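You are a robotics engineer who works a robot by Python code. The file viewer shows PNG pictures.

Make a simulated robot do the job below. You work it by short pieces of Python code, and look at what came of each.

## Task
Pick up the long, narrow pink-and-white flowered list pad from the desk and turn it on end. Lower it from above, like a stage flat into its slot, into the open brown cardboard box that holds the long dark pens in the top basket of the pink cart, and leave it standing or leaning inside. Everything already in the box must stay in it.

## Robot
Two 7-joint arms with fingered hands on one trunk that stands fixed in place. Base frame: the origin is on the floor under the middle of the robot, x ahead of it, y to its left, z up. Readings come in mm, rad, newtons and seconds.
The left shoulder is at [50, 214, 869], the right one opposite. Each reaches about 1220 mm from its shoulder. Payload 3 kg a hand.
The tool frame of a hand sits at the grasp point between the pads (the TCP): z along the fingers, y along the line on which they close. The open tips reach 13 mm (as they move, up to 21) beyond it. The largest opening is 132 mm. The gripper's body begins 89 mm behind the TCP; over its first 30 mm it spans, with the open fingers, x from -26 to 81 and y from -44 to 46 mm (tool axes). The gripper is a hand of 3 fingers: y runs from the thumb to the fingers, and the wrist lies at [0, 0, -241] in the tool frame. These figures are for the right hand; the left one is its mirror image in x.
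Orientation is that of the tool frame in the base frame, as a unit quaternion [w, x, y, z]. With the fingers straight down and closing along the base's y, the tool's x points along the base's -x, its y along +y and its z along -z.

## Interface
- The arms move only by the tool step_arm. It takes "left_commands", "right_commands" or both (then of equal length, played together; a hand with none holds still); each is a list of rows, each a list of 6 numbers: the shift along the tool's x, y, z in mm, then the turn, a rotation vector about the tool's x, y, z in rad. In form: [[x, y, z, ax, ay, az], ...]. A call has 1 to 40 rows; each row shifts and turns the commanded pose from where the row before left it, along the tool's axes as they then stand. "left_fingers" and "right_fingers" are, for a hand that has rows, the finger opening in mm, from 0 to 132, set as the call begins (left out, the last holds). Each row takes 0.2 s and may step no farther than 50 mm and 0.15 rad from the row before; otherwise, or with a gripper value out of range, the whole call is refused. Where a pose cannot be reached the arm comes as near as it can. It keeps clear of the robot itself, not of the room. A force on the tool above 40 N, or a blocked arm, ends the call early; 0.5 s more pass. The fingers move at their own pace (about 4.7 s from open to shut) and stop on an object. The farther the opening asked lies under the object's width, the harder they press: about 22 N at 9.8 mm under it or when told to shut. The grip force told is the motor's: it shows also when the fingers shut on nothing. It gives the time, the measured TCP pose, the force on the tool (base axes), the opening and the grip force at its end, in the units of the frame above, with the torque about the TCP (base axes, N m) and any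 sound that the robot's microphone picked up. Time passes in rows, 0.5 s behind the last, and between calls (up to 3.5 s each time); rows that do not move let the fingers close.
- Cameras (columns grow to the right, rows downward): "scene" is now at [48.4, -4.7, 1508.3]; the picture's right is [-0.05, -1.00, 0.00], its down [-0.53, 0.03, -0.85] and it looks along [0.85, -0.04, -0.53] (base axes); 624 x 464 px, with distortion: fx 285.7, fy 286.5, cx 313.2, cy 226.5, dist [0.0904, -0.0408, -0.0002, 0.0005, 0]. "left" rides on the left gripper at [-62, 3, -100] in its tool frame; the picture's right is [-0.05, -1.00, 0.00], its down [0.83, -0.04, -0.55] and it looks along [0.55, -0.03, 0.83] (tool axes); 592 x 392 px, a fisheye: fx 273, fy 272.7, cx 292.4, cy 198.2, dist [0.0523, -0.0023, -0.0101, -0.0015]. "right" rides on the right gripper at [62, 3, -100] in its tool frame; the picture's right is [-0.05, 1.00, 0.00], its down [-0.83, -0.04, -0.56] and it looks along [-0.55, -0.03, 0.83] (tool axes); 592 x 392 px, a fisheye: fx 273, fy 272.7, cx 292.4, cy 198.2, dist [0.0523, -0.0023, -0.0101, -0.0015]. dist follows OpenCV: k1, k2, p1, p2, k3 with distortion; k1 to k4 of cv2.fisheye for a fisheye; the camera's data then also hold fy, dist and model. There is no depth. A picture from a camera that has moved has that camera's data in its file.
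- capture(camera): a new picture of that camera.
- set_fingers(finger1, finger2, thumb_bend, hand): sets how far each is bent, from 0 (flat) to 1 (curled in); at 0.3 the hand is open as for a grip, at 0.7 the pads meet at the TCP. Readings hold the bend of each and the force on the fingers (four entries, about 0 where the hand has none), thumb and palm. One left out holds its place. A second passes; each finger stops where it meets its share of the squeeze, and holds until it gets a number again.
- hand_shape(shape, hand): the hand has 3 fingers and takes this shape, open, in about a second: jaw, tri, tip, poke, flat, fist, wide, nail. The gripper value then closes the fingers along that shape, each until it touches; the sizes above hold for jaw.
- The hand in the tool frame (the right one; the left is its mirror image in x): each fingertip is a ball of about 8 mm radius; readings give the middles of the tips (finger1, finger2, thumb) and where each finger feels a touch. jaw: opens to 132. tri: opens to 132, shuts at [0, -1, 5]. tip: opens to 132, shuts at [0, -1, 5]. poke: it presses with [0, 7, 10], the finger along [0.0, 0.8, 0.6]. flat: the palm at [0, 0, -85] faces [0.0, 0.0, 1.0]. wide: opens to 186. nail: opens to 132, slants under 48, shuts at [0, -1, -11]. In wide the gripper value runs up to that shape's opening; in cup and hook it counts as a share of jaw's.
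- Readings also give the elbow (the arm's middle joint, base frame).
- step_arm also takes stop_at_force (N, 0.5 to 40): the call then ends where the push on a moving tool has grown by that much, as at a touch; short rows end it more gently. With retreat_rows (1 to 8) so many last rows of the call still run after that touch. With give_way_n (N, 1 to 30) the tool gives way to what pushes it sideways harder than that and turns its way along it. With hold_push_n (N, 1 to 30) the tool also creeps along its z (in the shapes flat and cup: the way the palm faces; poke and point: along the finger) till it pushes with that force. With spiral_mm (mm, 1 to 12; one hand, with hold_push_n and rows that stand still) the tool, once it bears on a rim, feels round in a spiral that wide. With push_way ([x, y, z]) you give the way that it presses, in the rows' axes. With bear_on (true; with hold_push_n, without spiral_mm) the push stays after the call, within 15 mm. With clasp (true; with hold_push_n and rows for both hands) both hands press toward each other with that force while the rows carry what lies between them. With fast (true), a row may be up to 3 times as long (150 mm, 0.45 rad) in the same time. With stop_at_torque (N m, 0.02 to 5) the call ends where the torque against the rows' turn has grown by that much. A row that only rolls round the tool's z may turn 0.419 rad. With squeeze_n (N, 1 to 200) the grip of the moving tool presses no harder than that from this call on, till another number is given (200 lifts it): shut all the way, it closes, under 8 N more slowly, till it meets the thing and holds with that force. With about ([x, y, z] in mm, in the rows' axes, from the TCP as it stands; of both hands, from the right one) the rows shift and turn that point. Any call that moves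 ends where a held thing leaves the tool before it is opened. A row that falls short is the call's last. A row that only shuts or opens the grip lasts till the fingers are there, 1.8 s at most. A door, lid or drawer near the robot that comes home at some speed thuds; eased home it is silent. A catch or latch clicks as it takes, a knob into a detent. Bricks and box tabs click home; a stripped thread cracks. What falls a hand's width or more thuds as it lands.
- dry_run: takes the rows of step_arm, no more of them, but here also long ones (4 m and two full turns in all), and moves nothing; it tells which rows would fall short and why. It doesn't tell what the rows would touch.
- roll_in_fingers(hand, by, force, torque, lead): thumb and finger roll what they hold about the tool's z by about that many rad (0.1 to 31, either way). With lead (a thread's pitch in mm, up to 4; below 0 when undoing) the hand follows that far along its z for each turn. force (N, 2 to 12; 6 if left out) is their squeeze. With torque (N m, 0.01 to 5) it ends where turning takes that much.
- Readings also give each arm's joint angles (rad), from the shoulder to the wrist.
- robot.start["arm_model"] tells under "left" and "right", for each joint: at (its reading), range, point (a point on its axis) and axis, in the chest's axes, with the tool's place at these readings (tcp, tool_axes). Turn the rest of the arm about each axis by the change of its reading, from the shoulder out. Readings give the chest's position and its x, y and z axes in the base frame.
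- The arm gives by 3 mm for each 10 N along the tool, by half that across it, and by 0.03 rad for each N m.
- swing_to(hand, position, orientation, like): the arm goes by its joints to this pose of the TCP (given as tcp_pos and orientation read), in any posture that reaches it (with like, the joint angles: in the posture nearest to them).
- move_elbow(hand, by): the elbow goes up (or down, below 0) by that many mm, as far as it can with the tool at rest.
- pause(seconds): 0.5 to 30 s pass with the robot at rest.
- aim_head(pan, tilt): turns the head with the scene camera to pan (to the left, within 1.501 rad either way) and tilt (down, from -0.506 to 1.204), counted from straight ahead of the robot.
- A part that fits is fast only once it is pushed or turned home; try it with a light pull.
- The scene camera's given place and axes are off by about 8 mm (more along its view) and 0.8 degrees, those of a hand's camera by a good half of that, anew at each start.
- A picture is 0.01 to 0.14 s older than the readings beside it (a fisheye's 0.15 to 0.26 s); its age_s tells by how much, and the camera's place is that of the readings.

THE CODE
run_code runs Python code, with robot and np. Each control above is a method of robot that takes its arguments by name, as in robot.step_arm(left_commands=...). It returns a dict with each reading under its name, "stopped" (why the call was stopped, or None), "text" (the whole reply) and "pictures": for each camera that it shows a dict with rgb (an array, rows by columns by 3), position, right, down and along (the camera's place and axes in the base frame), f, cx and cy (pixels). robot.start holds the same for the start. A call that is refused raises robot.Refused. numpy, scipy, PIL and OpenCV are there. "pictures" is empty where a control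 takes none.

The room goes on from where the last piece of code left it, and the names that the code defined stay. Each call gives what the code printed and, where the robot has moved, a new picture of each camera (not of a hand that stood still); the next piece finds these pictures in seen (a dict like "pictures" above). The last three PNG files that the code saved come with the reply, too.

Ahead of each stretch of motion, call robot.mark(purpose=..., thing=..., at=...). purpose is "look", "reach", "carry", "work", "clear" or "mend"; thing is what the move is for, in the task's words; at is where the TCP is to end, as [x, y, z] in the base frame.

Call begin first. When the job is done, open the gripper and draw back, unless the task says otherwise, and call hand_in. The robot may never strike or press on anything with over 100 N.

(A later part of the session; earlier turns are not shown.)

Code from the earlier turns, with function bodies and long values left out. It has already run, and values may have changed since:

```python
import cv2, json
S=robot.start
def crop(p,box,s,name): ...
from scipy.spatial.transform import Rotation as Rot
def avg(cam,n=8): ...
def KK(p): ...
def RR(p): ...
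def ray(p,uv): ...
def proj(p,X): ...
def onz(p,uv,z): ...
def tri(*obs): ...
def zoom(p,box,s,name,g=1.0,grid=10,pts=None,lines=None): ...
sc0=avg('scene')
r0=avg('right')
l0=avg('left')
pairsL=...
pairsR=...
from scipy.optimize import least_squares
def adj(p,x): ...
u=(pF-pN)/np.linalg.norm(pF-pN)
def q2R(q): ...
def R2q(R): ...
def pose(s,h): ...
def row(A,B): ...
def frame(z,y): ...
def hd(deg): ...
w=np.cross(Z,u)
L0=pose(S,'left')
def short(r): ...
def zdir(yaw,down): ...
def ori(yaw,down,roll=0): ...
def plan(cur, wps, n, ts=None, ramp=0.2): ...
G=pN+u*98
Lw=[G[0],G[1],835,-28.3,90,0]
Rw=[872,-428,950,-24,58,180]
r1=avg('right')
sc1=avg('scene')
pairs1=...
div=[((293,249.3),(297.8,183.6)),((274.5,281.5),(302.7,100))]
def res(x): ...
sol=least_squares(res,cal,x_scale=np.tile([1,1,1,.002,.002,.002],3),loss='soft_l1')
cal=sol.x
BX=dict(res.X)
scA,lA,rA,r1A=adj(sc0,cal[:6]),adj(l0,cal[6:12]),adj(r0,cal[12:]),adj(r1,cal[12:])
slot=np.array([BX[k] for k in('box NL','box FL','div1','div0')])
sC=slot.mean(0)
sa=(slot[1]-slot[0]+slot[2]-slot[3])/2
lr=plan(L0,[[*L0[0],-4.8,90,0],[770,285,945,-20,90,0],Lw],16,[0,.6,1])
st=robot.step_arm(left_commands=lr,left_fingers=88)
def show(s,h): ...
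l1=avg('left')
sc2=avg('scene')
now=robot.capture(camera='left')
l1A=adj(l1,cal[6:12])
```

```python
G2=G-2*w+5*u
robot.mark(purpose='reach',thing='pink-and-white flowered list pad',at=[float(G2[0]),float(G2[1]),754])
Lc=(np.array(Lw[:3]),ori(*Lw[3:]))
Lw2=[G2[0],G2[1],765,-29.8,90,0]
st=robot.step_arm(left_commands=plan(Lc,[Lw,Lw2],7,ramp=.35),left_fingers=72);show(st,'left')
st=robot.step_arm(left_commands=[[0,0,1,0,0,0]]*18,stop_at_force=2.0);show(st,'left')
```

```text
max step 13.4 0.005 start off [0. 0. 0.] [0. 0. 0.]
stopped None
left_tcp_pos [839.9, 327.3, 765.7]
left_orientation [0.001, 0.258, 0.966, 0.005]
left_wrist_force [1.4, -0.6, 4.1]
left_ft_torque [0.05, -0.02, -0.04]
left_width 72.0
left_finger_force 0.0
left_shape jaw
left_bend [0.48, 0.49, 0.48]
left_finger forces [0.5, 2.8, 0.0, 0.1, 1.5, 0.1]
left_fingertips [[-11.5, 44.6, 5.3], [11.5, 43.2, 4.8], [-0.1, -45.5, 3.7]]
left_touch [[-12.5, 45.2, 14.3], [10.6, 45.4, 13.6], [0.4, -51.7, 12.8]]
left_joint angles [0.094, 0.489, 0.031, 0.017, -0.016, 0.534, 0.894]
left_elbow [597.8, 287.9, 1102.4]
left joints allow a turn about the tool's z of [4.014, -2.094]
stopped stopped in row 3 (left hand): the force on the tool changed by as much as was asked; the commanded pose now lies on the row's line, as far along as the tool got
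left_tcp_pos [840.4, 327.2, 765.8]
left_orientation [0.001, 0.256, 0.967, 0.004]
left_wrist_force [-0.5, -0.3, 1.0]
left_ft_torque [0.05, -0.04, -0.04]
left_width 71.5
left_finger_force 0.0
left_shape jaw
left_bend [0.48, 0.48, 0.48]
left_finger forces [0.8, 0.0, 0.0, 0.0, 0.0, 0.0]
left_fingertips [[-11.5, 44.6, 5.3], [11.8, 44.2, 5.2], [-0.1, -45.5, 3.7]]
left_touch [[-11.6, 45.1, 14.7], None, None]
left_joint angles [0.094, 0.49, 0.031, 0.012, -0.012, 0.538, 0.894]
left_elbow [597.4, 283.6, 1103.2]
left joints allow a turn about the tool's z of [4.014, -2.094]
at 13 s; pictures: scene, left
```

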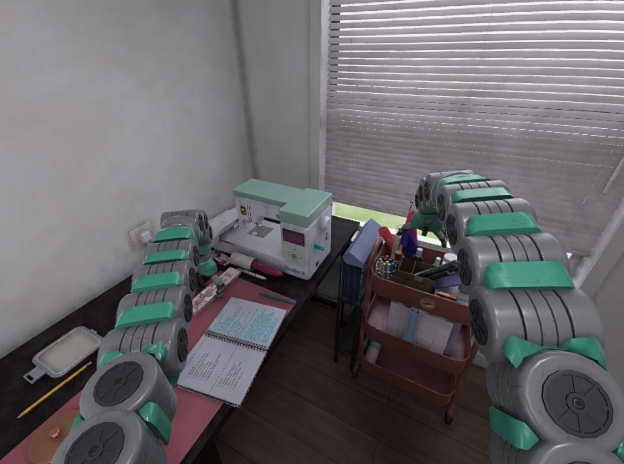

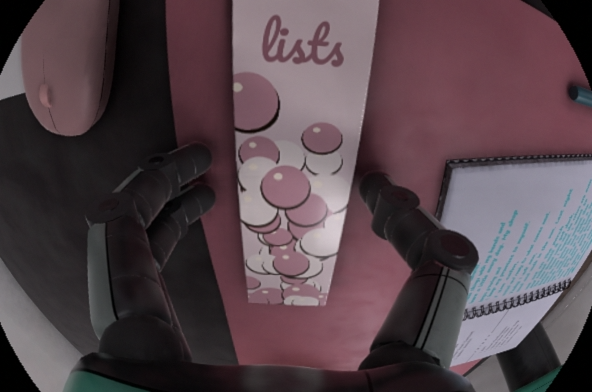

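```python
l2=avg('left');print(l2['position'])
def match(pa,pb,H0pts):
    pass
sift=cv2.SIFT_create()
def gray(p,s=2): return cv2.resize(cv2.cvtColor(p['rgb'],cv2.COLOR_RGB2GRAY),None,fx=s,fy=s,interpolation=cv2.INTER_CUBIC)
k1,d1=sift.detectAndCompute(gray(l1),None);k2,d2=sift.detectAndCompute(gray(l2),None)
M12=[]
for m,n in cv2.BFMatcher().knnMatch(d1,d2,k=2):
    if m.distance<.7*n.distance:
        a=(np.array(k1[m.queryIdx].pt)-.75)/2;b=(np.array(k2[m.trainIdx].pt)-.75)/2
        if np.linalg.norm(a-b)>10:
            X,e=tri((l1,a),(l2,b))
            if max(e)<2: M12.append((a,b));print(a.round(),X.round(1),e)
zoom(l2,(160,90,440,320),5,'a.png',.6,20)
```

```text
[896.6 299.2 865.2]
[89. 63.] [951.1 428.1 763.6] [1.2, 1.2]
[255.  51.] [894.2 328.8 758.7] [0.2, 0.2]
[257. 203.] [795.7 381.4 756.6] [0.4, 0.4]
[258. 135.] [844.4 353.4 757.3] [0.3, 0.3]
[259. 166.] [825.2 361.9 763.2] [0.4, 0.4]
[259. 195.] [801.2 377.2 755.6] [0.6, 0.6]
[259.  82.] [876.2 335.3 759.8] [0.3, 0.3]
[259. 121.] [853.2 348.1 756.9] [0.5, 0.5]
[259. 130.] [847.7 350.9 757.4] [0.4, 0.4]
[259. 151.] [834.2 358.3 757.8] [0.6, 0.6]
[260. 108.] [860.5 343.2 758.6] [0.2, 0.2]
[260. 108.] [860.5 343.2 758.6] [0.2, 0.2]
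[260. 169.] [821.6 364.2 758.7] [0.3, 0.3]
[260. 159.] [828.1 360.8 757.1] [0.4, 0.4]
[260.  57.] [889.3 327.7 759.2] [0.2, 0.2]
[260. 132.] [846.1 350.9 758.3] [0.5, 0.5]
[260. 126.] [849.4 348.9 758. ] [0.4, 0.4]
[261.  45.] [895.8 324.1 756.1] [0.3, 0.3]
[265. 187.] [805.5 368.9 756.8] [0.4, 0.4]
[265. 167.] [820.9 360.2 757.4] [0.3, 0.3]
[267. 182.] [809.2 364.8 758.4] [0.3, 0.3]
[267. 200.] [794.6 372.1 757.5] [0.1, 0.1]
[268.  97.] [864.9 335.1 757.8] [0.3, 0.3]
[269. 201.] [792.5 372.7 755.9] [0.7, 0.7]
[270. 199.] [793.7 371.4 755.3] [0.6, 0.6]
[270. 199.] [793.7 371.4 755.3] [0.6, 0.6]
[272. 132.] [840.8 345.3 751. ] [0.6, 0.6]
[273. 203.] [790.5 370.1 756.8] [0.1, 0.1]
[276. 177.] [810.3 357.2 757.1] [0.2, 0.2]
[277. 187.] [802.1 360.8 757.4] [0.3, 0.3]
[277. 187.] [802.1 360.8 757.4] [0.3, 0.3]
[278. 179.] [808.3 356.3 758.4] [0.2, 0.2]
[278. 138.] [836.7 341.  760.2] [0.4, 0.4]
[280. 146.] [830.3 343.6 757.2] [0.1, 0.1]
[281. 162.] [820.1 348.2 758.2] [0.4, 0.4]
[282. 177.] [808.  353.4 756.8] [0.3, 0.3]
[282. 151.] [825.  345.1 753. ] [0.3, 0.3]
[283. 228.] [763.4 374.7 756.3] [0.3, 0.3]
[284. 120.] [846.2 332.9 757.2] [0.3, 0.3]
[284. 109.] [853.7 329.1 759.6] [0.3, 0.3]
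[284.  36.] [894.5 308.9 763.1] [0.3, 0.3]
[284.  36.] [894.5 308.9 763.1] [0.3, 0.3]
[285. 215.] [775.6 366.6 757.2] [0.5, 0.5]
[287. 110.] [851.8 328.4 758. ] [0.4, 0.4]
[287. 187.] [798.5 354.1 756.9] [0.3, 0.3]
[287.  15.] [904.3 302.  769.7] [0.1, 0.1]
[288.  39.] [891.8 307.7 761.2] [0.3, 0.3]
[289.  27.] [898.2 304.1 763.8] [0.2, 0.2]
[290.  31.] [896.  304.7 756.3] [0.4, 0.4]
[291. 155.] [820.7 340.2 756.2] [0.3, 0.3]
[291. 173.] [807.7 346.3 756.5] [0.2, 0.2]
[291. 173.] [807.7 346.3 756.5] [0.2, 0.2]
[291.  20.] [900.9 301.5 769.9] [0.1, 0.1]
[291. 148.] [826.1 337.8 757. ] [0.7, 0.7]
[292. 159.] [816.9 341.2 754.9] [0.6, 0.6]
[292.  36.] [892.3 305.  766.1] [0.3, 0.3]
[293. 234.] [754.6 369.8 756.6] [0.5, 0.5]
[293. 172.] [807.9 344.3 757.3] [0.3, 0.3]
[294. 105.] [852.3 322.4 756.5] [0.3, 0.3]
[297. 147.] [825.7 333.7 758.6] [0.7, 0.7]
[299.  38.] [889.7 302.  757.6] [0.3, 0.3]
[299.  38.] [889.7 302.  757.6] [0.3, 0.3]
[299.  42.] [887.5 303.  757.6] [0.3, 0.3]
[300.  33.] [892.4 300.  757. ] [0.3, 0.3]
[300. 112.] [846.3 320.9 755.8] [0.2, 0.2]
[301.  31.] [893.2 299.  750.8] [0.3, 0.3]
[301.  31.] [893.2 299.  750.8] [0.3, 0.3]
[301. 115.] [844.9 321.5 757.4] [0.3, 0.3]
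[302.  41.] [887.2 301.1 757.1] [0.3, 0.3]
[302. 208.] [776.3 351.5 757.2] [0.1, 0.1]
[302.  37.] [889.4 300.  756.5] [0.3, 0.3]
[303. 116.] [842.4 321.1 754.1] [0.3, 0.3]
[303. 112.] [845.4 319.8 755. ] [0.3, 0.3]
[306.  35.] [889.4 297.4 754.6] [0.3, 0.3]
[307. 105.] [848.8 315.5 756.3] [0.3, 0.3]
[307. 122.] [837.9 320.1 755.8] [0.4, 0.4]
[308. 132.] [832.  322.  757.2] [0.5, 0.5]
[309.  27.] [893.3 294.7 769.6] [0.3, 0.3]
[309. 118.] [840.2 317.7 757.2] [0.2, 0.2]
[311.  87.] [858.3 308.1 756.3] [0.3, 0.3]
[312.  31.] [890.4 292.7 750.1] [0.3, 0.3]
[312. 128.] [833.2 318.7 756.4] [0.5, 0.5]
[323. 118.] [836.4 309.3 756.8] [0.3, 0.3]
[323.  40.] [881.8 288.7 750.8] [0.2, 0.2]
[323.  40.] [881.8 288.7 750.8] [0.2, 0.2]
[325.  33.] [885.2 285.  745.1] [0.0, 0.0]
[325.  33.] [885.2 285.  745.1] [0.0, 0.0]
[325. 113.] [836.9 306.  750.6] [0.3, 0.3]
[327. 185.] [787.6 326.4 756.8] [0.3, 0.3]
[327.  97.] [847.1 301.1 752.6] [0.0, 0.0]
[327. 148.] [815.1 315.1 757. ] [0.3, 0.3]
[328.  35.] [883.4 284.3 746.1] [0.2, 0.2]
[459. 192.] [729.  222.1 753. ] [0.0, 0.0]
[460. 218.] [696.5 223.  752.1] [0.1, 0.1]
[460. 218.] [696.5 223.  752.1] [0.1, 0.1]
[467. 161.] [756.6 211.8 752.8] [0.0, 0.0]
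[510. 172.] [727.7 167.1 753.7] [0.0, 0.0]
[522. 172.] [720.9 152.  754.1] [0.0, 0.0]
[534. 150.] [740.3 137.6 754. ] [0.1, 0.1]
[534. 162.] [726.1 136.7 754. ] [0.0, 0.0]
at 13 s; pictures: a.png
```

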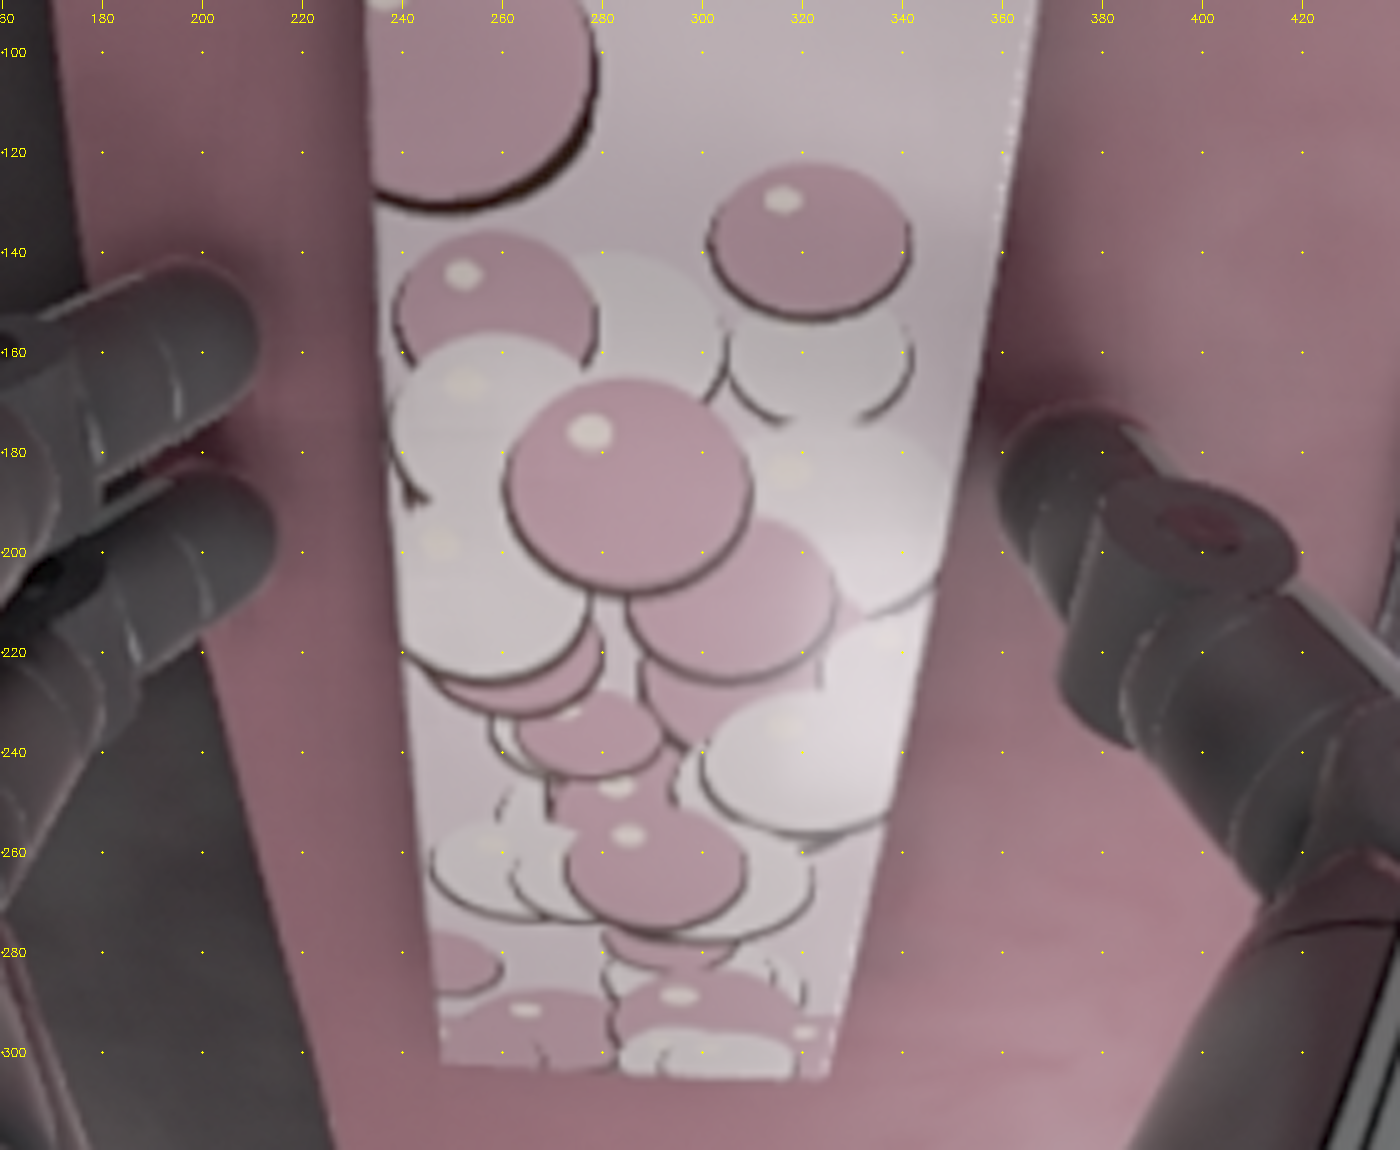

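```python
st2=st
def tipsW(s,h):
    P,R=pose(s,h);return P+np.array(s[h+'_fingertips'])@R.T
T2=tipsW(st2,'left');print(proj(l2,T2))
obs2=np.array([(194.3,158.5),(199,197.3),(376,187.7)])
T0=tipsW(S,'left');print(proj(l0,T0))
def rs(x): return np.r_[(proj(adj(l2,x),T2)-obs2).ravel()/1.2,x/np.r_[3,3,5,[.005]*3]]
so=least_squares(rs,np.zeros(6),x_scale=[1,1,1,.002,.002,.002]);print(so.x,so.fun)
cl=so.x
X=np.array([tri((adj(l1,cl),a),(adj(l2,cl),b))[0] for a,b in M12 if 250<a[0]<330 and a[1]>90]);zt=np.median(X[:,2]);print(zt)
P,R=pose(st2,'left')
print((np.array([onz(adj(l2,cl),uv,zt) for uv in [(248,302.3),(238,195),(233,100),(325,305.3),(351,190),(365,100)]])-P)@R)
```

```text
[[194.618 158.699]
 [201.974 202.615]
 [393.017 190.995]]
[[132.75  157.487]
 [142.597 200.19 ]
 [445.562 194.281]]
[  4.455   1.916 -10.737  -0.001   0.002  -0.001] [-0.859 -0.582  0.831  0.834  0.386 -0.098  1.485  0.639 -2.147 -0.144
  0.402 -0.243]
767.2784121154484
[[ 92.306  22.328  -1.284]
 [  4.454  22.337  -1.294]
 [-41.077  22.383  -1.299]
 [ 92.38  -30.601  -1.72 ]
 [ -1.303 -31.063  -1.735]
 [-44.089 -30.386  -1.734]]
at 13 s; pictures: none, as the robot has not moved
```

```python
st=robot.step_arm(left_commands=[[0,-1,-.2,0,0,0]]*2+[[0]*6]*5,left_fingers=38);show(st,'left')
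```

```text
stopped None
left_tcp_pos [840.8, 325.7, 765.7]
left_orientation [0.001, 0.256, 0.967, 0.004]
left_wrist_force [0.3, 0.3, -0.9]
left_mean force [0.03, -0.1, 0.02]
left_ft_torque [0.02, -0.02, -0.01]
left_width 50.3
left_finger_force 22.3
left_shape jaw
left_bend [0.55, 0.55, 0.55]
left_finger forces [9.9, 10.6, 0.1, 0.1, 20.4, 0.0]
left_fingertips [[-12.3, 32.7, 5.4], [12.0, 32.5, 5.1], [-0.3, -32.9, 3.0]]
left_touch [[-11.3, 27.6, 4.9], [12.1, 28.6, 5.0], [0.6, -27.0, 2.7]]
left_joint angles [0.093, 0.489, 0.031, 0.017, -0.012, 0.536, 0.895]
left_elbow [600.7, 287.8, 1103.4]
left joints allow a turn about the tool's z of [4.014, -2.094]
at 14 s; pictures: scene, left
```

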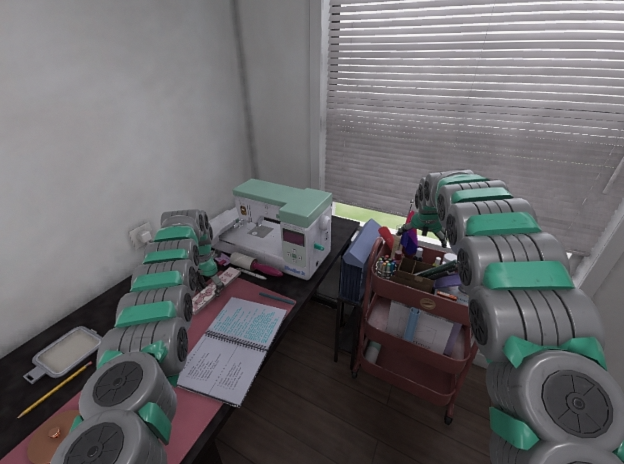

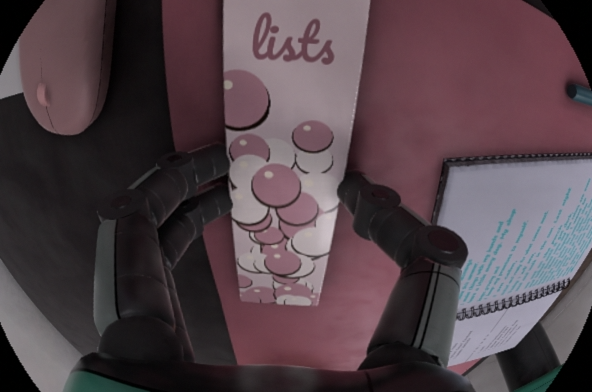

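```python
H=[735,-20,1000]
robot.mark(purpose='carry',thing='pink-and-white flowered list pad',at=H)
Lc=pose(st,'left');Lw3=[*Lc[0],-29.7,90,0];Lw4=[Lc[0][0]-8,Lc[0][1]-2,825,-29.7,90,0]
st=robot.step_arm(left_commands=plan(Lc,[Lw3,[*Lc[0][:2],790,-29.7,90,0],Lw4],7,[0,.4,1],ramp=.4));show(st,'left')
Lc=pose(st,'left');Rc=pose(st,'right')
for H,yl in (([735,-20,1000],-55),([735,-20,1080],-55),([760,-70,1050],-60)):
    Lh=[*H,yl,0,0];Rp=np.array(H)+[0,0,105]-75*zdir(yl+90,30);Rh=[*Rp,yl+90,30,180]
    lr=plan(Lc,[Lw4,[790,220,950,-40,52,0],Lh],24,[0,.45,1]);rr=plan(Rc,[Rw,Rh],24)
    print(H,robot.dry_run(left_commands=lr,right_commands=rr)['text'])
print('machine',[onz(sc0,uv,750).round() for uv in [(307,280),(331,246)]],[onz(sc0,(305,219),z).round() for z in (950,1000,1050)])
```

```text
max step 12.0 0.002 start off [0. 0. 0.] [-0.008  0.    -0.001]
stopped None
left_tcp_pos [831.6, 323.6, 825.9]
left_orientation [0.0, 0.257, 0.966, 0.001]
left_wrist_force [0.3, 0.6, -1.2]
left_ft_torque [0.04, 0.02, -0.01]
left_width 50.7
left_finger_force 21.9
left_shape jaw
left_bend [0.55, 0.55, 0.55]
left_finger forces [9.8, 10.6, 0.1, 0.1, 20.2, 0.1]
left_fingertips [[-12.3, 32.7, 5.4], [12.0, 32.5, 5.1], [-0.3, -32.9, 3.0]]
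left_touch [[-10.9, 28.1, 4.6], [11.9, 27.8, 5.4], [-0.2, -27.4, 3.3]]
left_joint angles [0.089, 0.456, 0.035, 0.024, -0.012, 0.559, 0.894]
left_elbow [587.0, 285.2, 1148.6]
left joints allow a turn about the tool's z of [4.014, -2.094]
max step 25.1 0.086 start off [-1.2 -0.1  0.9] [-0.002  0.001  0.002]
max step 22.3 0.056 start off [-1.7  1.2 -0.5] [ 0.002 -0.004  0.   ]
[735, -20, 1000] every row is in reach
left fingertips at the last pose, as now bent (base frame): [[766.0, -4.0, 1014.0], [766.0, -4.0, 990.0], [711.0, -40.0, 1003.0]]
right fingertips at the last pose, as now bent (base frame): [[734.0, -112.0, 1150.0], [724.0, -119.0, 1129.0], [643.0, 7.0, 1140.0]]
max step 27.2 0.086 start off [-1.2 -0.1  0.9] [-0.002  0.001  0.002]
max step 24.2 0.056 start off [-1.7  1.2 -0.5] [ 0.002 -0.004  0.   ]
[735, -20, 1080] every row is in reach
left fingertips at the last pose, as now bent (base frame): [[766.0, -4.0, 1094.0], [766.0, -4.0, 1070.0], [711.0, -40.0, 1083.0]]
right fingertips at the last pose, as now bent (base frame): [[734.0, -112.0, 1230.0], [724.0, -119.0, 1209.0], [643.0, 7.0, 1220.0]]
max step 31.5 0.09 start off [-1.2 -0.1  0.9] [-0.002  0.001  0.002]
max step 21.3 0.052 start off [-1.7  1.2 -0.5] [ 0.002 -0.004  0.   ]
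[760, -70, 1050] every row is in reach
left fingertips at the last pose, as now bent (base frame): [[793.0, -56.0, 1065.0], [793.0, -57.0, 1041.0], [735.0, -88.0, 1054.0]]
right fingertips at the last pose, as now bent (base frame): [[751.0, -161.0, 1200.0], [740.0, -167.0, 1179.0], [671.0, -36.0, 1190.0]]
machine [array([880., -21., 750.]), array([1098., -136.,  750.])] [array([1003.,  -19.,  950.]), array([ 918.,  -18., 1000.]), array([ 832.,  -17., 1050.])]
at 16 s; pictures: scene, left
```

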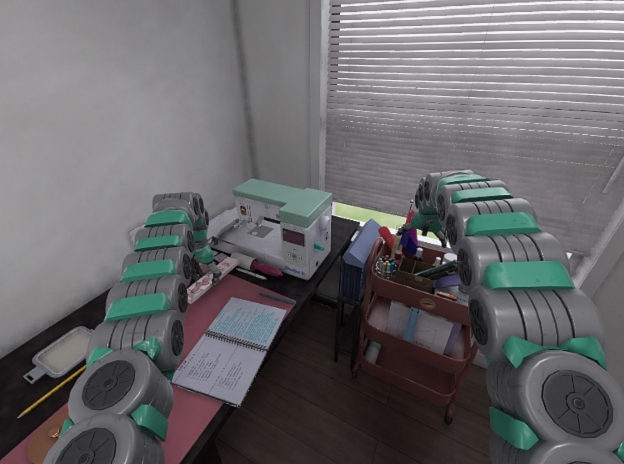

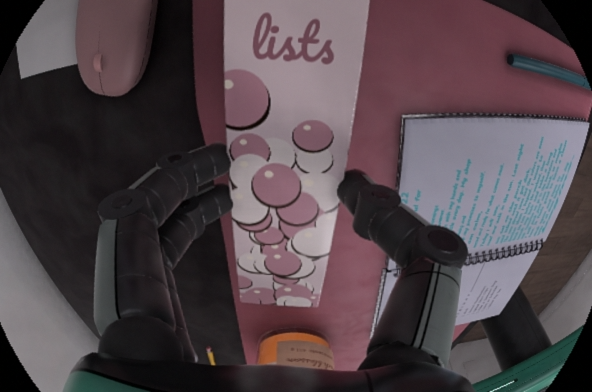

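```python
H=[735,-20,1000];yl=-55
Lh=[*H,yl,0,0];Rp=np.array(H)+[0,0,103]+6*hd(yl)-75*zdir(yl+90,30);Rh=[*Rp,yl+90,30,180]
lr=plan(Lc,[Lw4,[790,220,950,-40,52,0],Lh],24,[0,.45,1]);rr=plan(Rc,[Rw,[735,-250,1080,8,42,180],Rh],24)
d=robot.dry_run(left_commands=lr,right_commands=rr)['text'];print(d)
if d.startswith('every'):
    robot.mark(purpose='carry',thing='pink-and-white flowered list pad, turned on end, to the right hand',at=H)
    st=robot.step_arm(left_commands=lr,right_commands=rr,right_fingers=50);show(st,'left');show(st,'right')
    l3=avg('left',4);r3=avg('right',4);sc3=avg('scene',6)
    zoom(sc3,(250,170,390,320),7,'a.png',.7)
```

```text
max step 25.1 0.086 start off [-1.2 -0.1  0.9] [-0.002  0.001  0.002]
max step 27.5 0.064 start off [-1.7  1.2 -0.5] [ 0.002 -0.004  0.   ]
every row is in reach
left fingertips at the last pose, as now bent (base frame): [[766.0, -4.0, 1014.0], [766.0, -4.0, 990.0], [711.0, -40.0, 1003.0]]
right fingertips at the last pose, as now bent (base frame): [[738.0, -117.0, 1148.0], [728.0, -124.0, 1127.0], [647.0, 1.0, 1138.0]]
stopped None
left_tcp_pos [735.7, -21.1, 1001.3]
left_orientation [0.628, 0.323, 0.626, -0.329]
left_wrist_force [-0.1, -0.2, -2.0]
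left_ft_torque [-0.02, -0.01, -0.05]
left_width 50.6
left_finger_force 22.0
left_shape jaw
left_bend [0.55, 0.55, 0.55]
left_finger forces [10.0, 10.5, 0.1, 0.0, 20.4, 0.1]
left_fingertips [[-12.3, 32.7, 5.4], [12.0, 32.5, 5.1], [-0.3, -32.9, 3.0]]
left_touch [[-11.2, 28.4, 5.1], [11.5, 28.0, 4.9], [0.2, -27.5, 3.1]]
left_joint angles [-0.316, 0.229, 0.613, 0.457, 1.257, 0.267, -1.243]
left_elbow [422.1, 339.9, 1149.7]
left joints allow a turn about the tool's z of [1.745, -4.189]
stopped None
right_tcp_pos [689.1, -61.8, 1138.7]
right_orientation [-0.147, 0.827, 0.26, 0.478]
right_wrist_force [-0.4, 0.1, -0.3]
right_ft_torque [0.02, -0.02, 0.04]
right_width 49.3
right_finger_force 0.0
right_shape jaw
right_bend [0.55, 0.55, 0.55]
right_finger forces [0.0, 0.1, 0.0, 0.0, 0.0, 0.1]
right_fingertips [[12.2, 32.3, 5.2], [-12.4, 33.4, 5.3], [-0.4, -33.6, 4.4]]
right_joint angles [-0.222, 0.03, 0.353, 0.492, -0.183, 0.056, 0.929]
right_elbow [283.2, -314.5, 1381.0]
right joints allow a turn about the tool's z of [3.142, -4.712]
at 21 s; pictures: scene, right, left, a.png
```

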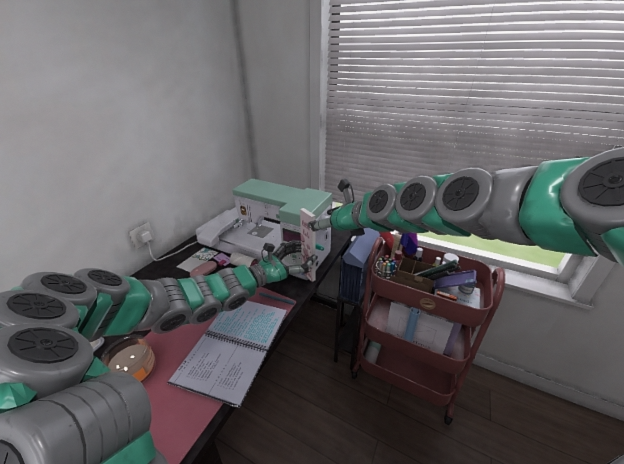

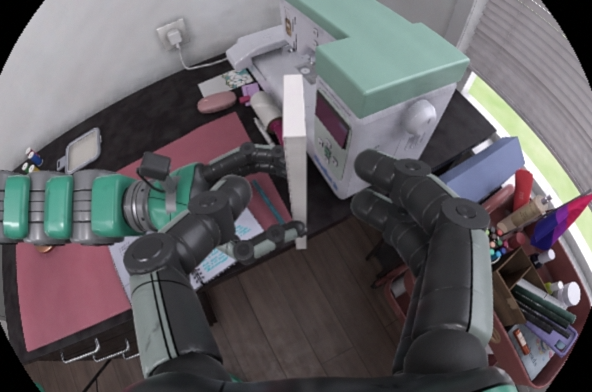

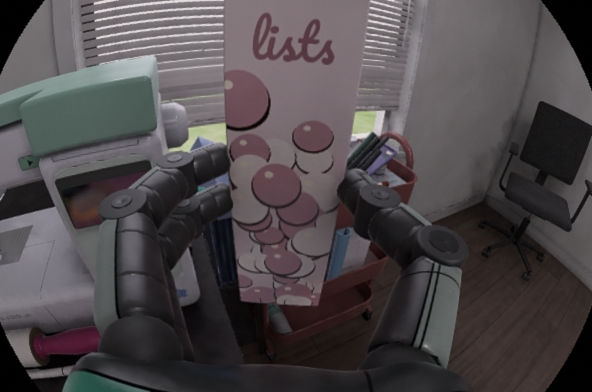

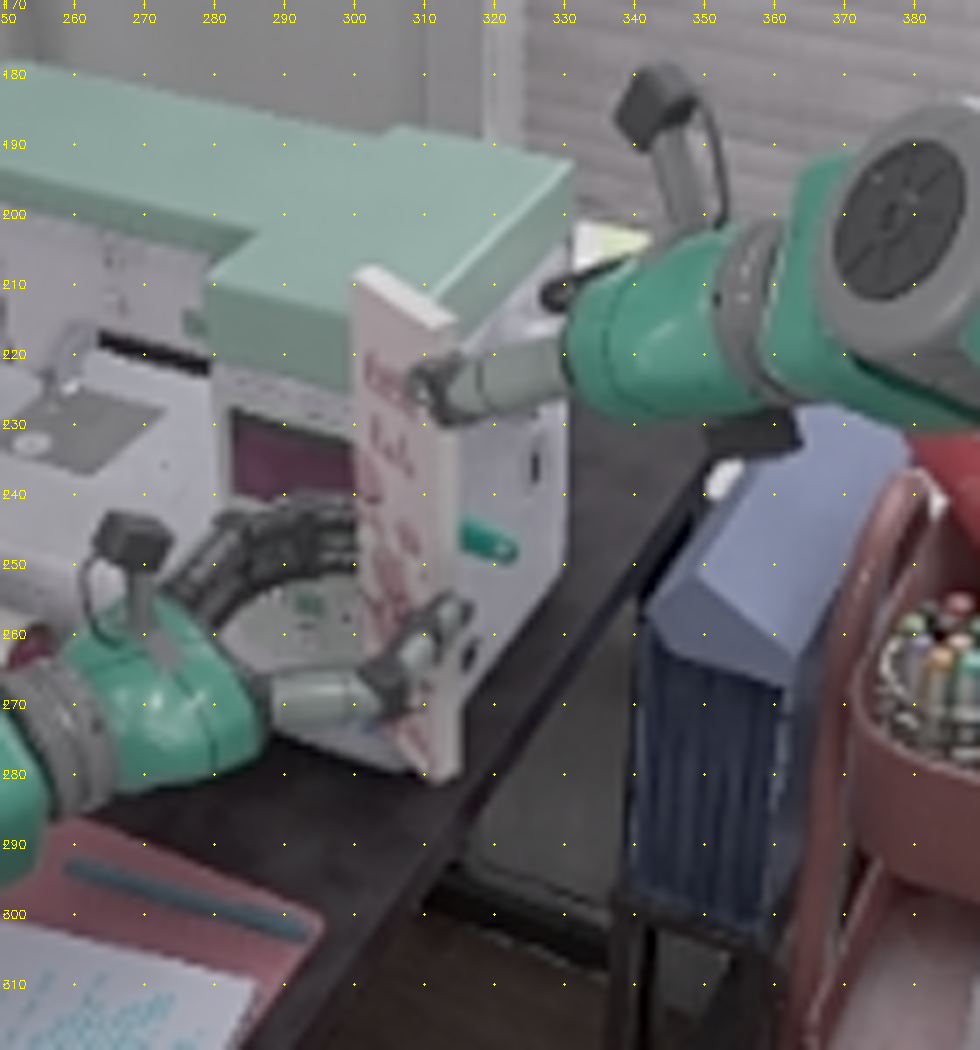

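```python
def tcp_from_cam(p,h):
    # tool pose from the camera's given pose
    P,R=pose(S,h);p0=S['pictures'][h];Rc_=R.T@RR(p0);t=R.T@(p0['position']-P)
    Rt=Rot.from_matrix(RR(p)@Rc_.T).as_matrix();return p['position']-Rt@t,Rt
Lc=tcp_from_cam(l3,'left');Rc=tcp_from_cam(r3,'right');print(Lc,Rc)
r3A=adj(r3,cal[12:]);sc3A=adj(sc3,cal[:6])
def boxlines(P,R,lo,hi):
    import itertools
    C=[np.array(c) for c in itertools.product(*zip(lo,hi))]
    return [(P+R@a,P+R@b) for i,a in enumerate(C) for b in C[i+1:] if (a!=b).sum()==1]
ln=boxlines(*Lc,(-135,-27,1),(94,27,13))
zoom(r3A,(220,60,390,260),6,'a.png',1,10,lines=ln,pts=tipsW(st,'right'))
for n,a,b in [('top far front',(300,208.5),(284,75.5)),('top far back',(303,207.2),(302,75)),('top near front',(311.5,216.5),(283.5,137)),('top near back',(314.5,215),(306,136.5)),('bot near front',(312,281.5),(297,249)),('bot near back',(315,280),(306.5,248.5))]:
    X,e=tri((sc3A,a),(r3A,b));X2,e2=tri((sc3,a),(r3,b));print(n,((X-Lc[0])@Lc[1]).round(1),e,((X2-Lc[0])@Lc[1]).round(1),e2)
```

```text
(array([734.09 , -19.532, 999.823]), array([[-0.003,  0.82 ,  0.573],
       [-0.01 ,  0.573, -0.82 ],
       [-1.   , -0.008,  0.006]])) (array([ 688.354,  -62.258, 1138.874]), array([[ 0.41 ,  0.574,  0.709],
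       [ 0.289, -0.819,  0.496],
       [ 0.865,  0.002, -0.502]]))
top far front [-128.4   30.9    2.2] [2.9, 2.9] [-122.2   36.8    6.1] [0.5, 0.5]
top far back [-127.3   32.7   14.2] [2.4, 2.4] [-120.9   38.9   18.5] [1.1, 1.1]
top near front [-125.4  -20.6    2.2] [3.3, 3.3] [-121.2  -18.6    5.2] [0.6, 0.6]
top near back [-124.   -18.7   14.7] [2.3, 2.3] [-120.   -16.9   17.7] [1.5, 1.5]
bot near front [111.1 -17.3   2.7] [3.2, 3.2] [114.2 -16.8   5.1] [0.8, 0.8]
bot near back [112.9 -16.4  15.5] [3.0, 3.0] [115.7 -16.1  17.8] [1.0, 1.0]
at 21 s; pictures: a.png
```

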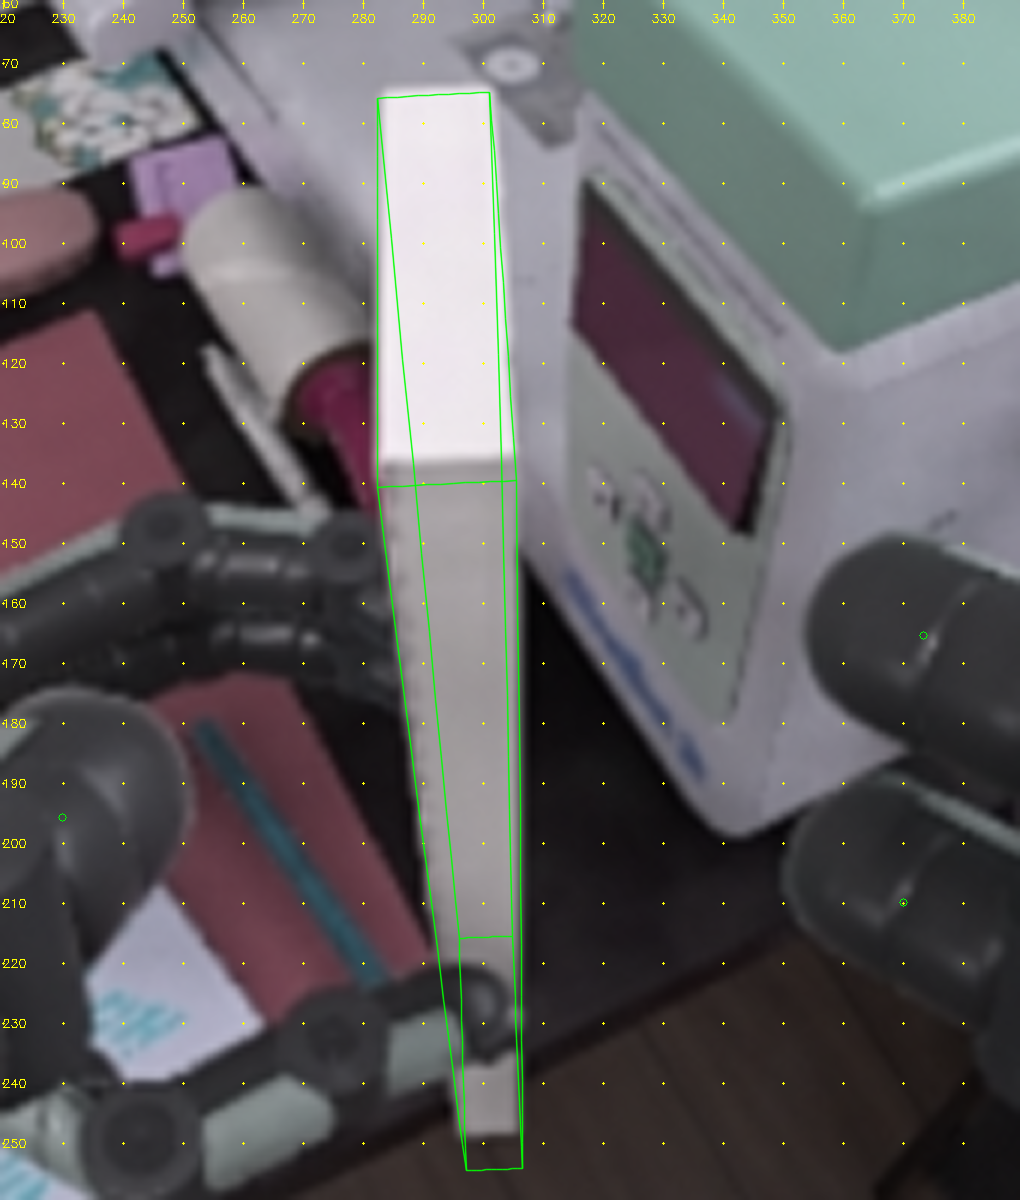

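```python
Tg=Lc[0]+Lc[1]@np.array([-103,0,7.5])-5*zdir(35,30);Rg=[*Tg,35,30,180];print(Rg)
robot.mark(purpose='reach',thing='top end of the list pad',at=[float(x) for x in Tg])
st=robot.step_arm(right_commands=plan((Rp,ori(*Rh[3:])),[Rh,Rg],7,ramp=.4),right_fingers=28);show(st,'right');print(st['left_wrist_force'])
if st['stopped'] is None and max(st['right_finger forces'])<1:
    st=robot.step_arm(right_commands=[[0]*6]*4,right_fingers=0);show(st,'right');show(st,'left')
```

```text
[np.float64(735.1396518620924), np.float64(-27.13857326995835), np.float64(1105.3657689637773), 35, 30, 180]
max step 14.0 0.0 start off [0. 0. 0.] [0. 0. 0.]
stopped None
right_tcp_pos [736.5, -27.1, 1106.8]
right_orientation [-0.148, 0.826, 0.261, 0.477]
right_wrist_force [0.0, 0.1, -0.1]
right_ft_torque [0.0, -0.02, 0.02]
right_width 27.9
right_finger_force 0.1
right_shape jaw
right_bend [0.62, 0.62, 0.61]
right_finger forces [0.0, 0.0, 0.0, 0.0, 0.0, 0.1]
right_fingertips [[12.2, 21.2, 4.4], [-12.0, 21.8, 5.1], [0.6, -23.3, 5.0]]
right_joint angles [-0.337, 0.079, 0.361, 0.459, -0.171, 0.038, 0.915]
right_elbow [338.5, -282.8, 1355.0]
right joints allow a turn about the tool's z of [3.316, -4.712]
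[-0.1, 0.1, -2.9]
stopped None
right_tcp_pos [736.6, -27.2, 1106.6]
right_orientation [-0.147, 0.827, 0.26, 0.477]
right_wrist_force [0.6, 0.2, -0.3]
right_mean force [0.02, 0.12, 0.1]
right_ft_torque [-0.02, -0.02, -0.02]
right_width 9.4
right_finger_force 22.4
right_shape jaw
right_bend [0.68, 0.68, 0.67]
right_finger forces [9.4, 9.8, 0.0, 0.0, 19.3, 0.1]
right_fingertips [[12.4, 11.5, 4.9], [-11.6, 12.1, 4.6], [0.1, -12.5, 3.8]]
right_touch [[12.2, 5.6, 4.8], [-12.1, 5.6, 4.9], [0.2, -6.5, 2.8]]
right_joint angles [-0.335, 0.079, 0.36, 0.461, -0.171, 0.037, 0.916]
right_elbow [339.9, -280.6, 1357.0]
right joints allow a turn about the tool's z of [3.316, -4.712]
stopped None
left_tcp_pos [735.6, -19.4, 1001.3]
left_orientation [0.628, 0.323, 0.626, -0.329]
left_wrist_force [-0.5, -0.6, -1.1]
left_mean force [-0.18, -0.17, -1.21]
left_ft_torque [0.02, -0.03, 0.06]
left_width 50.6
left_finger_force 22.0
left_shape jaw
left_bend [0.55, 0.55, 0.55]
left_finger forces [9.7, 10.2, 0.0, 0.1, 20.2, 0.0]
left_fingertips [[-12.1, 32.5, 5.3], [12.0, 32.5, 5.1], [0.1, -34.1, 3.8]]
left_touch [[-10.7, 27.5, 5.5], [12.6, 26.5, 5.2], [-0.2, -27.9, 4.1]]
left_joint angles [-0.316, 0.229, 0.613, 0.456, 1.255, 0.267, -1.243]
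left_elbow [422.1, 339.9, 1149.7]
at 25 s; pictures: scene, right
```

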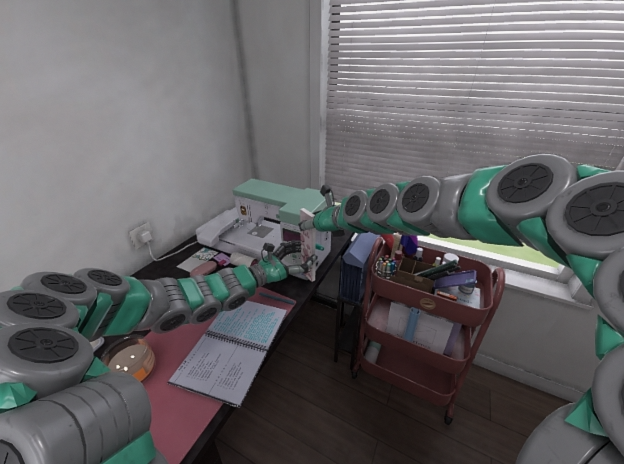

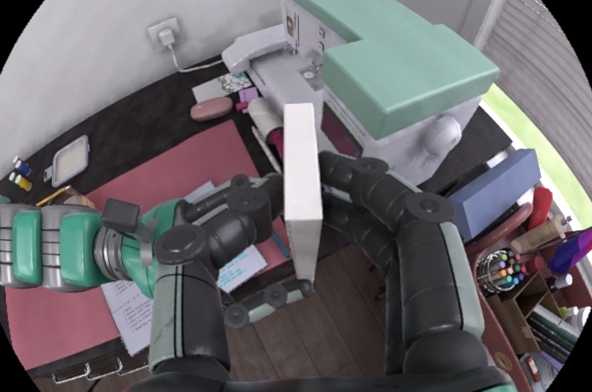

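```python
Lb=Lc[0]-55*Lc[1][:,2]
robot.mark(purpose='clear',thing='list pad, now held by the right hand',at=[float(x) for x in Lb])
st=robot.step_arm(left_commands=[[0]*6]*4+[[0,0,-d,0,0,0] for d in (4,10,14,14,9,4)],left_fingers=90);show(st,'left');show(st,'right')
sT=np.array([936,-426,0])-hd(-29)*(4+4.3)
Ro=[sT[0],sT[1],1018,-29,30,180]
rr=plan((Tg,ori(35,30,180)),[Rg,[825,-240,1100,0,30,180],[917,-410,1065,-26,30,180],Ro],22,[0,.42,.82,1])
d=robot.dry_run(right_commands=rr)['text'];print(d)
if d.startswith('every') and st['stopped'] is None and st['right_width']>7:
    robot.mark(purpose='carry',thing='list pad, over the open brown cardboard box',at=[float(x) for x in Ro[:3]])
    st=robot.step_arm(right_commands=rr);show(st,'right')
    l4=avg('left',6);r4=avg('right',6);sc4=avg('scene',6)
    zoom(sc4,(365,170,485,310),8,'a.png',.6)
    zoom(r4,(220,180,400,380),6,'b.png',.6)
    zoom(l4,(270,40,420,210),7,'c.png',.6)
```

```text
stopped None
left_tcp_pos [703.0, 24.2, 1000.7]
left_orientation [0.629, 0.322, 0.627, -0.329]
left_wrist_force [-0.1, 0.8, 0.0]
left_ft_torque [0.03, -0.02, -0.02]
left_width 87.0
left_finger_force 0.0
left_shape jaw
left_bend [0.43, 0.43, 0.44]
left_finger forces [0.0, 0.0, 0.0, 0.0, 0.1, 0.0]
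left_fingertips [[-11.9, 51.8, 5.3], [12.4, 51.7, 5.9], [-0.3, -54.5, 4.0]]
left_joint angles [-0.068, 0.23, 0.506, 0.51, 1.337, 0.297, -1.333]
left_elbow [404.9, 385.1, 1168.4]
left joints allow a turn about the tool's z of [1.745, -4.363]
stopped None
right_tcp_pos [736.6, -27.3, 1106.4]
right_orientation [-0.148, 0.826, 0.26, 0.477]
right_wrist_force [0.0, -0.3, 0.0]
right_ft_torque [-0.01, 0.03, 0.02]
right_width 9.5
right_finger_force 21.6
right_shape jaw
right_bend [0.68, 0.68, 0.67]
right_finger forces [9.8, 10.0, 0.1, 0.0, 19.9, 0.0]
right_fingertips [[12.4, 11.5, 4.9], [-11.6, 12.1, 4.6], [0.1, -12.5, 3.8]]
right_touch [[12.6, 7.3, 4.9], [-11.6, 5.2, 5.4], [0.2, -6.0, 3.4]]
right_joint angles [-0.335, 0.079, 0.361, 0.461, -0.171, 0.037, 0.915]
right_elbow [341.1, -281.0, 1356.7]
max step 31.8 0.08 start off [0. 0. 0.] [0. 0. 0.]
every row is in reach
right fingertips at the last pose, as now bent (base frame): [[933.0, -438.0, 1026.0], [922.0, -432.0, 1005.0], [938.0, -414.0, 1017.0]]
stopped None
right_tcp_pos [931.4, -422.6, 1017.1]
right_orientation [0.124, 0.838, -0.218, 0.485]
right_wrist_force [-0.9, -0.6, 0.4]
right_ft_torque [0.0, -0.02, 0.03]
right_width 9.5
right_finger_force 22.5
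right_shape jaw
right_bend [0.68, 0.68, 0.67]
right_finger forces [9.7, 10.3, 0.1, 0.0, 19.8, 0.0]
right_fingertips [[12.4, 11.5, 4.9], [-11.6, 12.1, 4.6], [0.1, -12.5, 3.8]]
right_touch [[11.5, 6.7, 5.7], [-10.5, 6.1, 5.3], [0.6, -6.6, 4.4]]
right_joint angles [0.796, 0.271, -0.501, 0.197, -0.206, 0.143, 2.566]
right_elbow [479.2, -259.9, 1231.4]
right joints allow a turn about the tool's z of [0.349, -6.109]
at 34 s; pictures: scene, right, left, a.png, b.png, c.png
```

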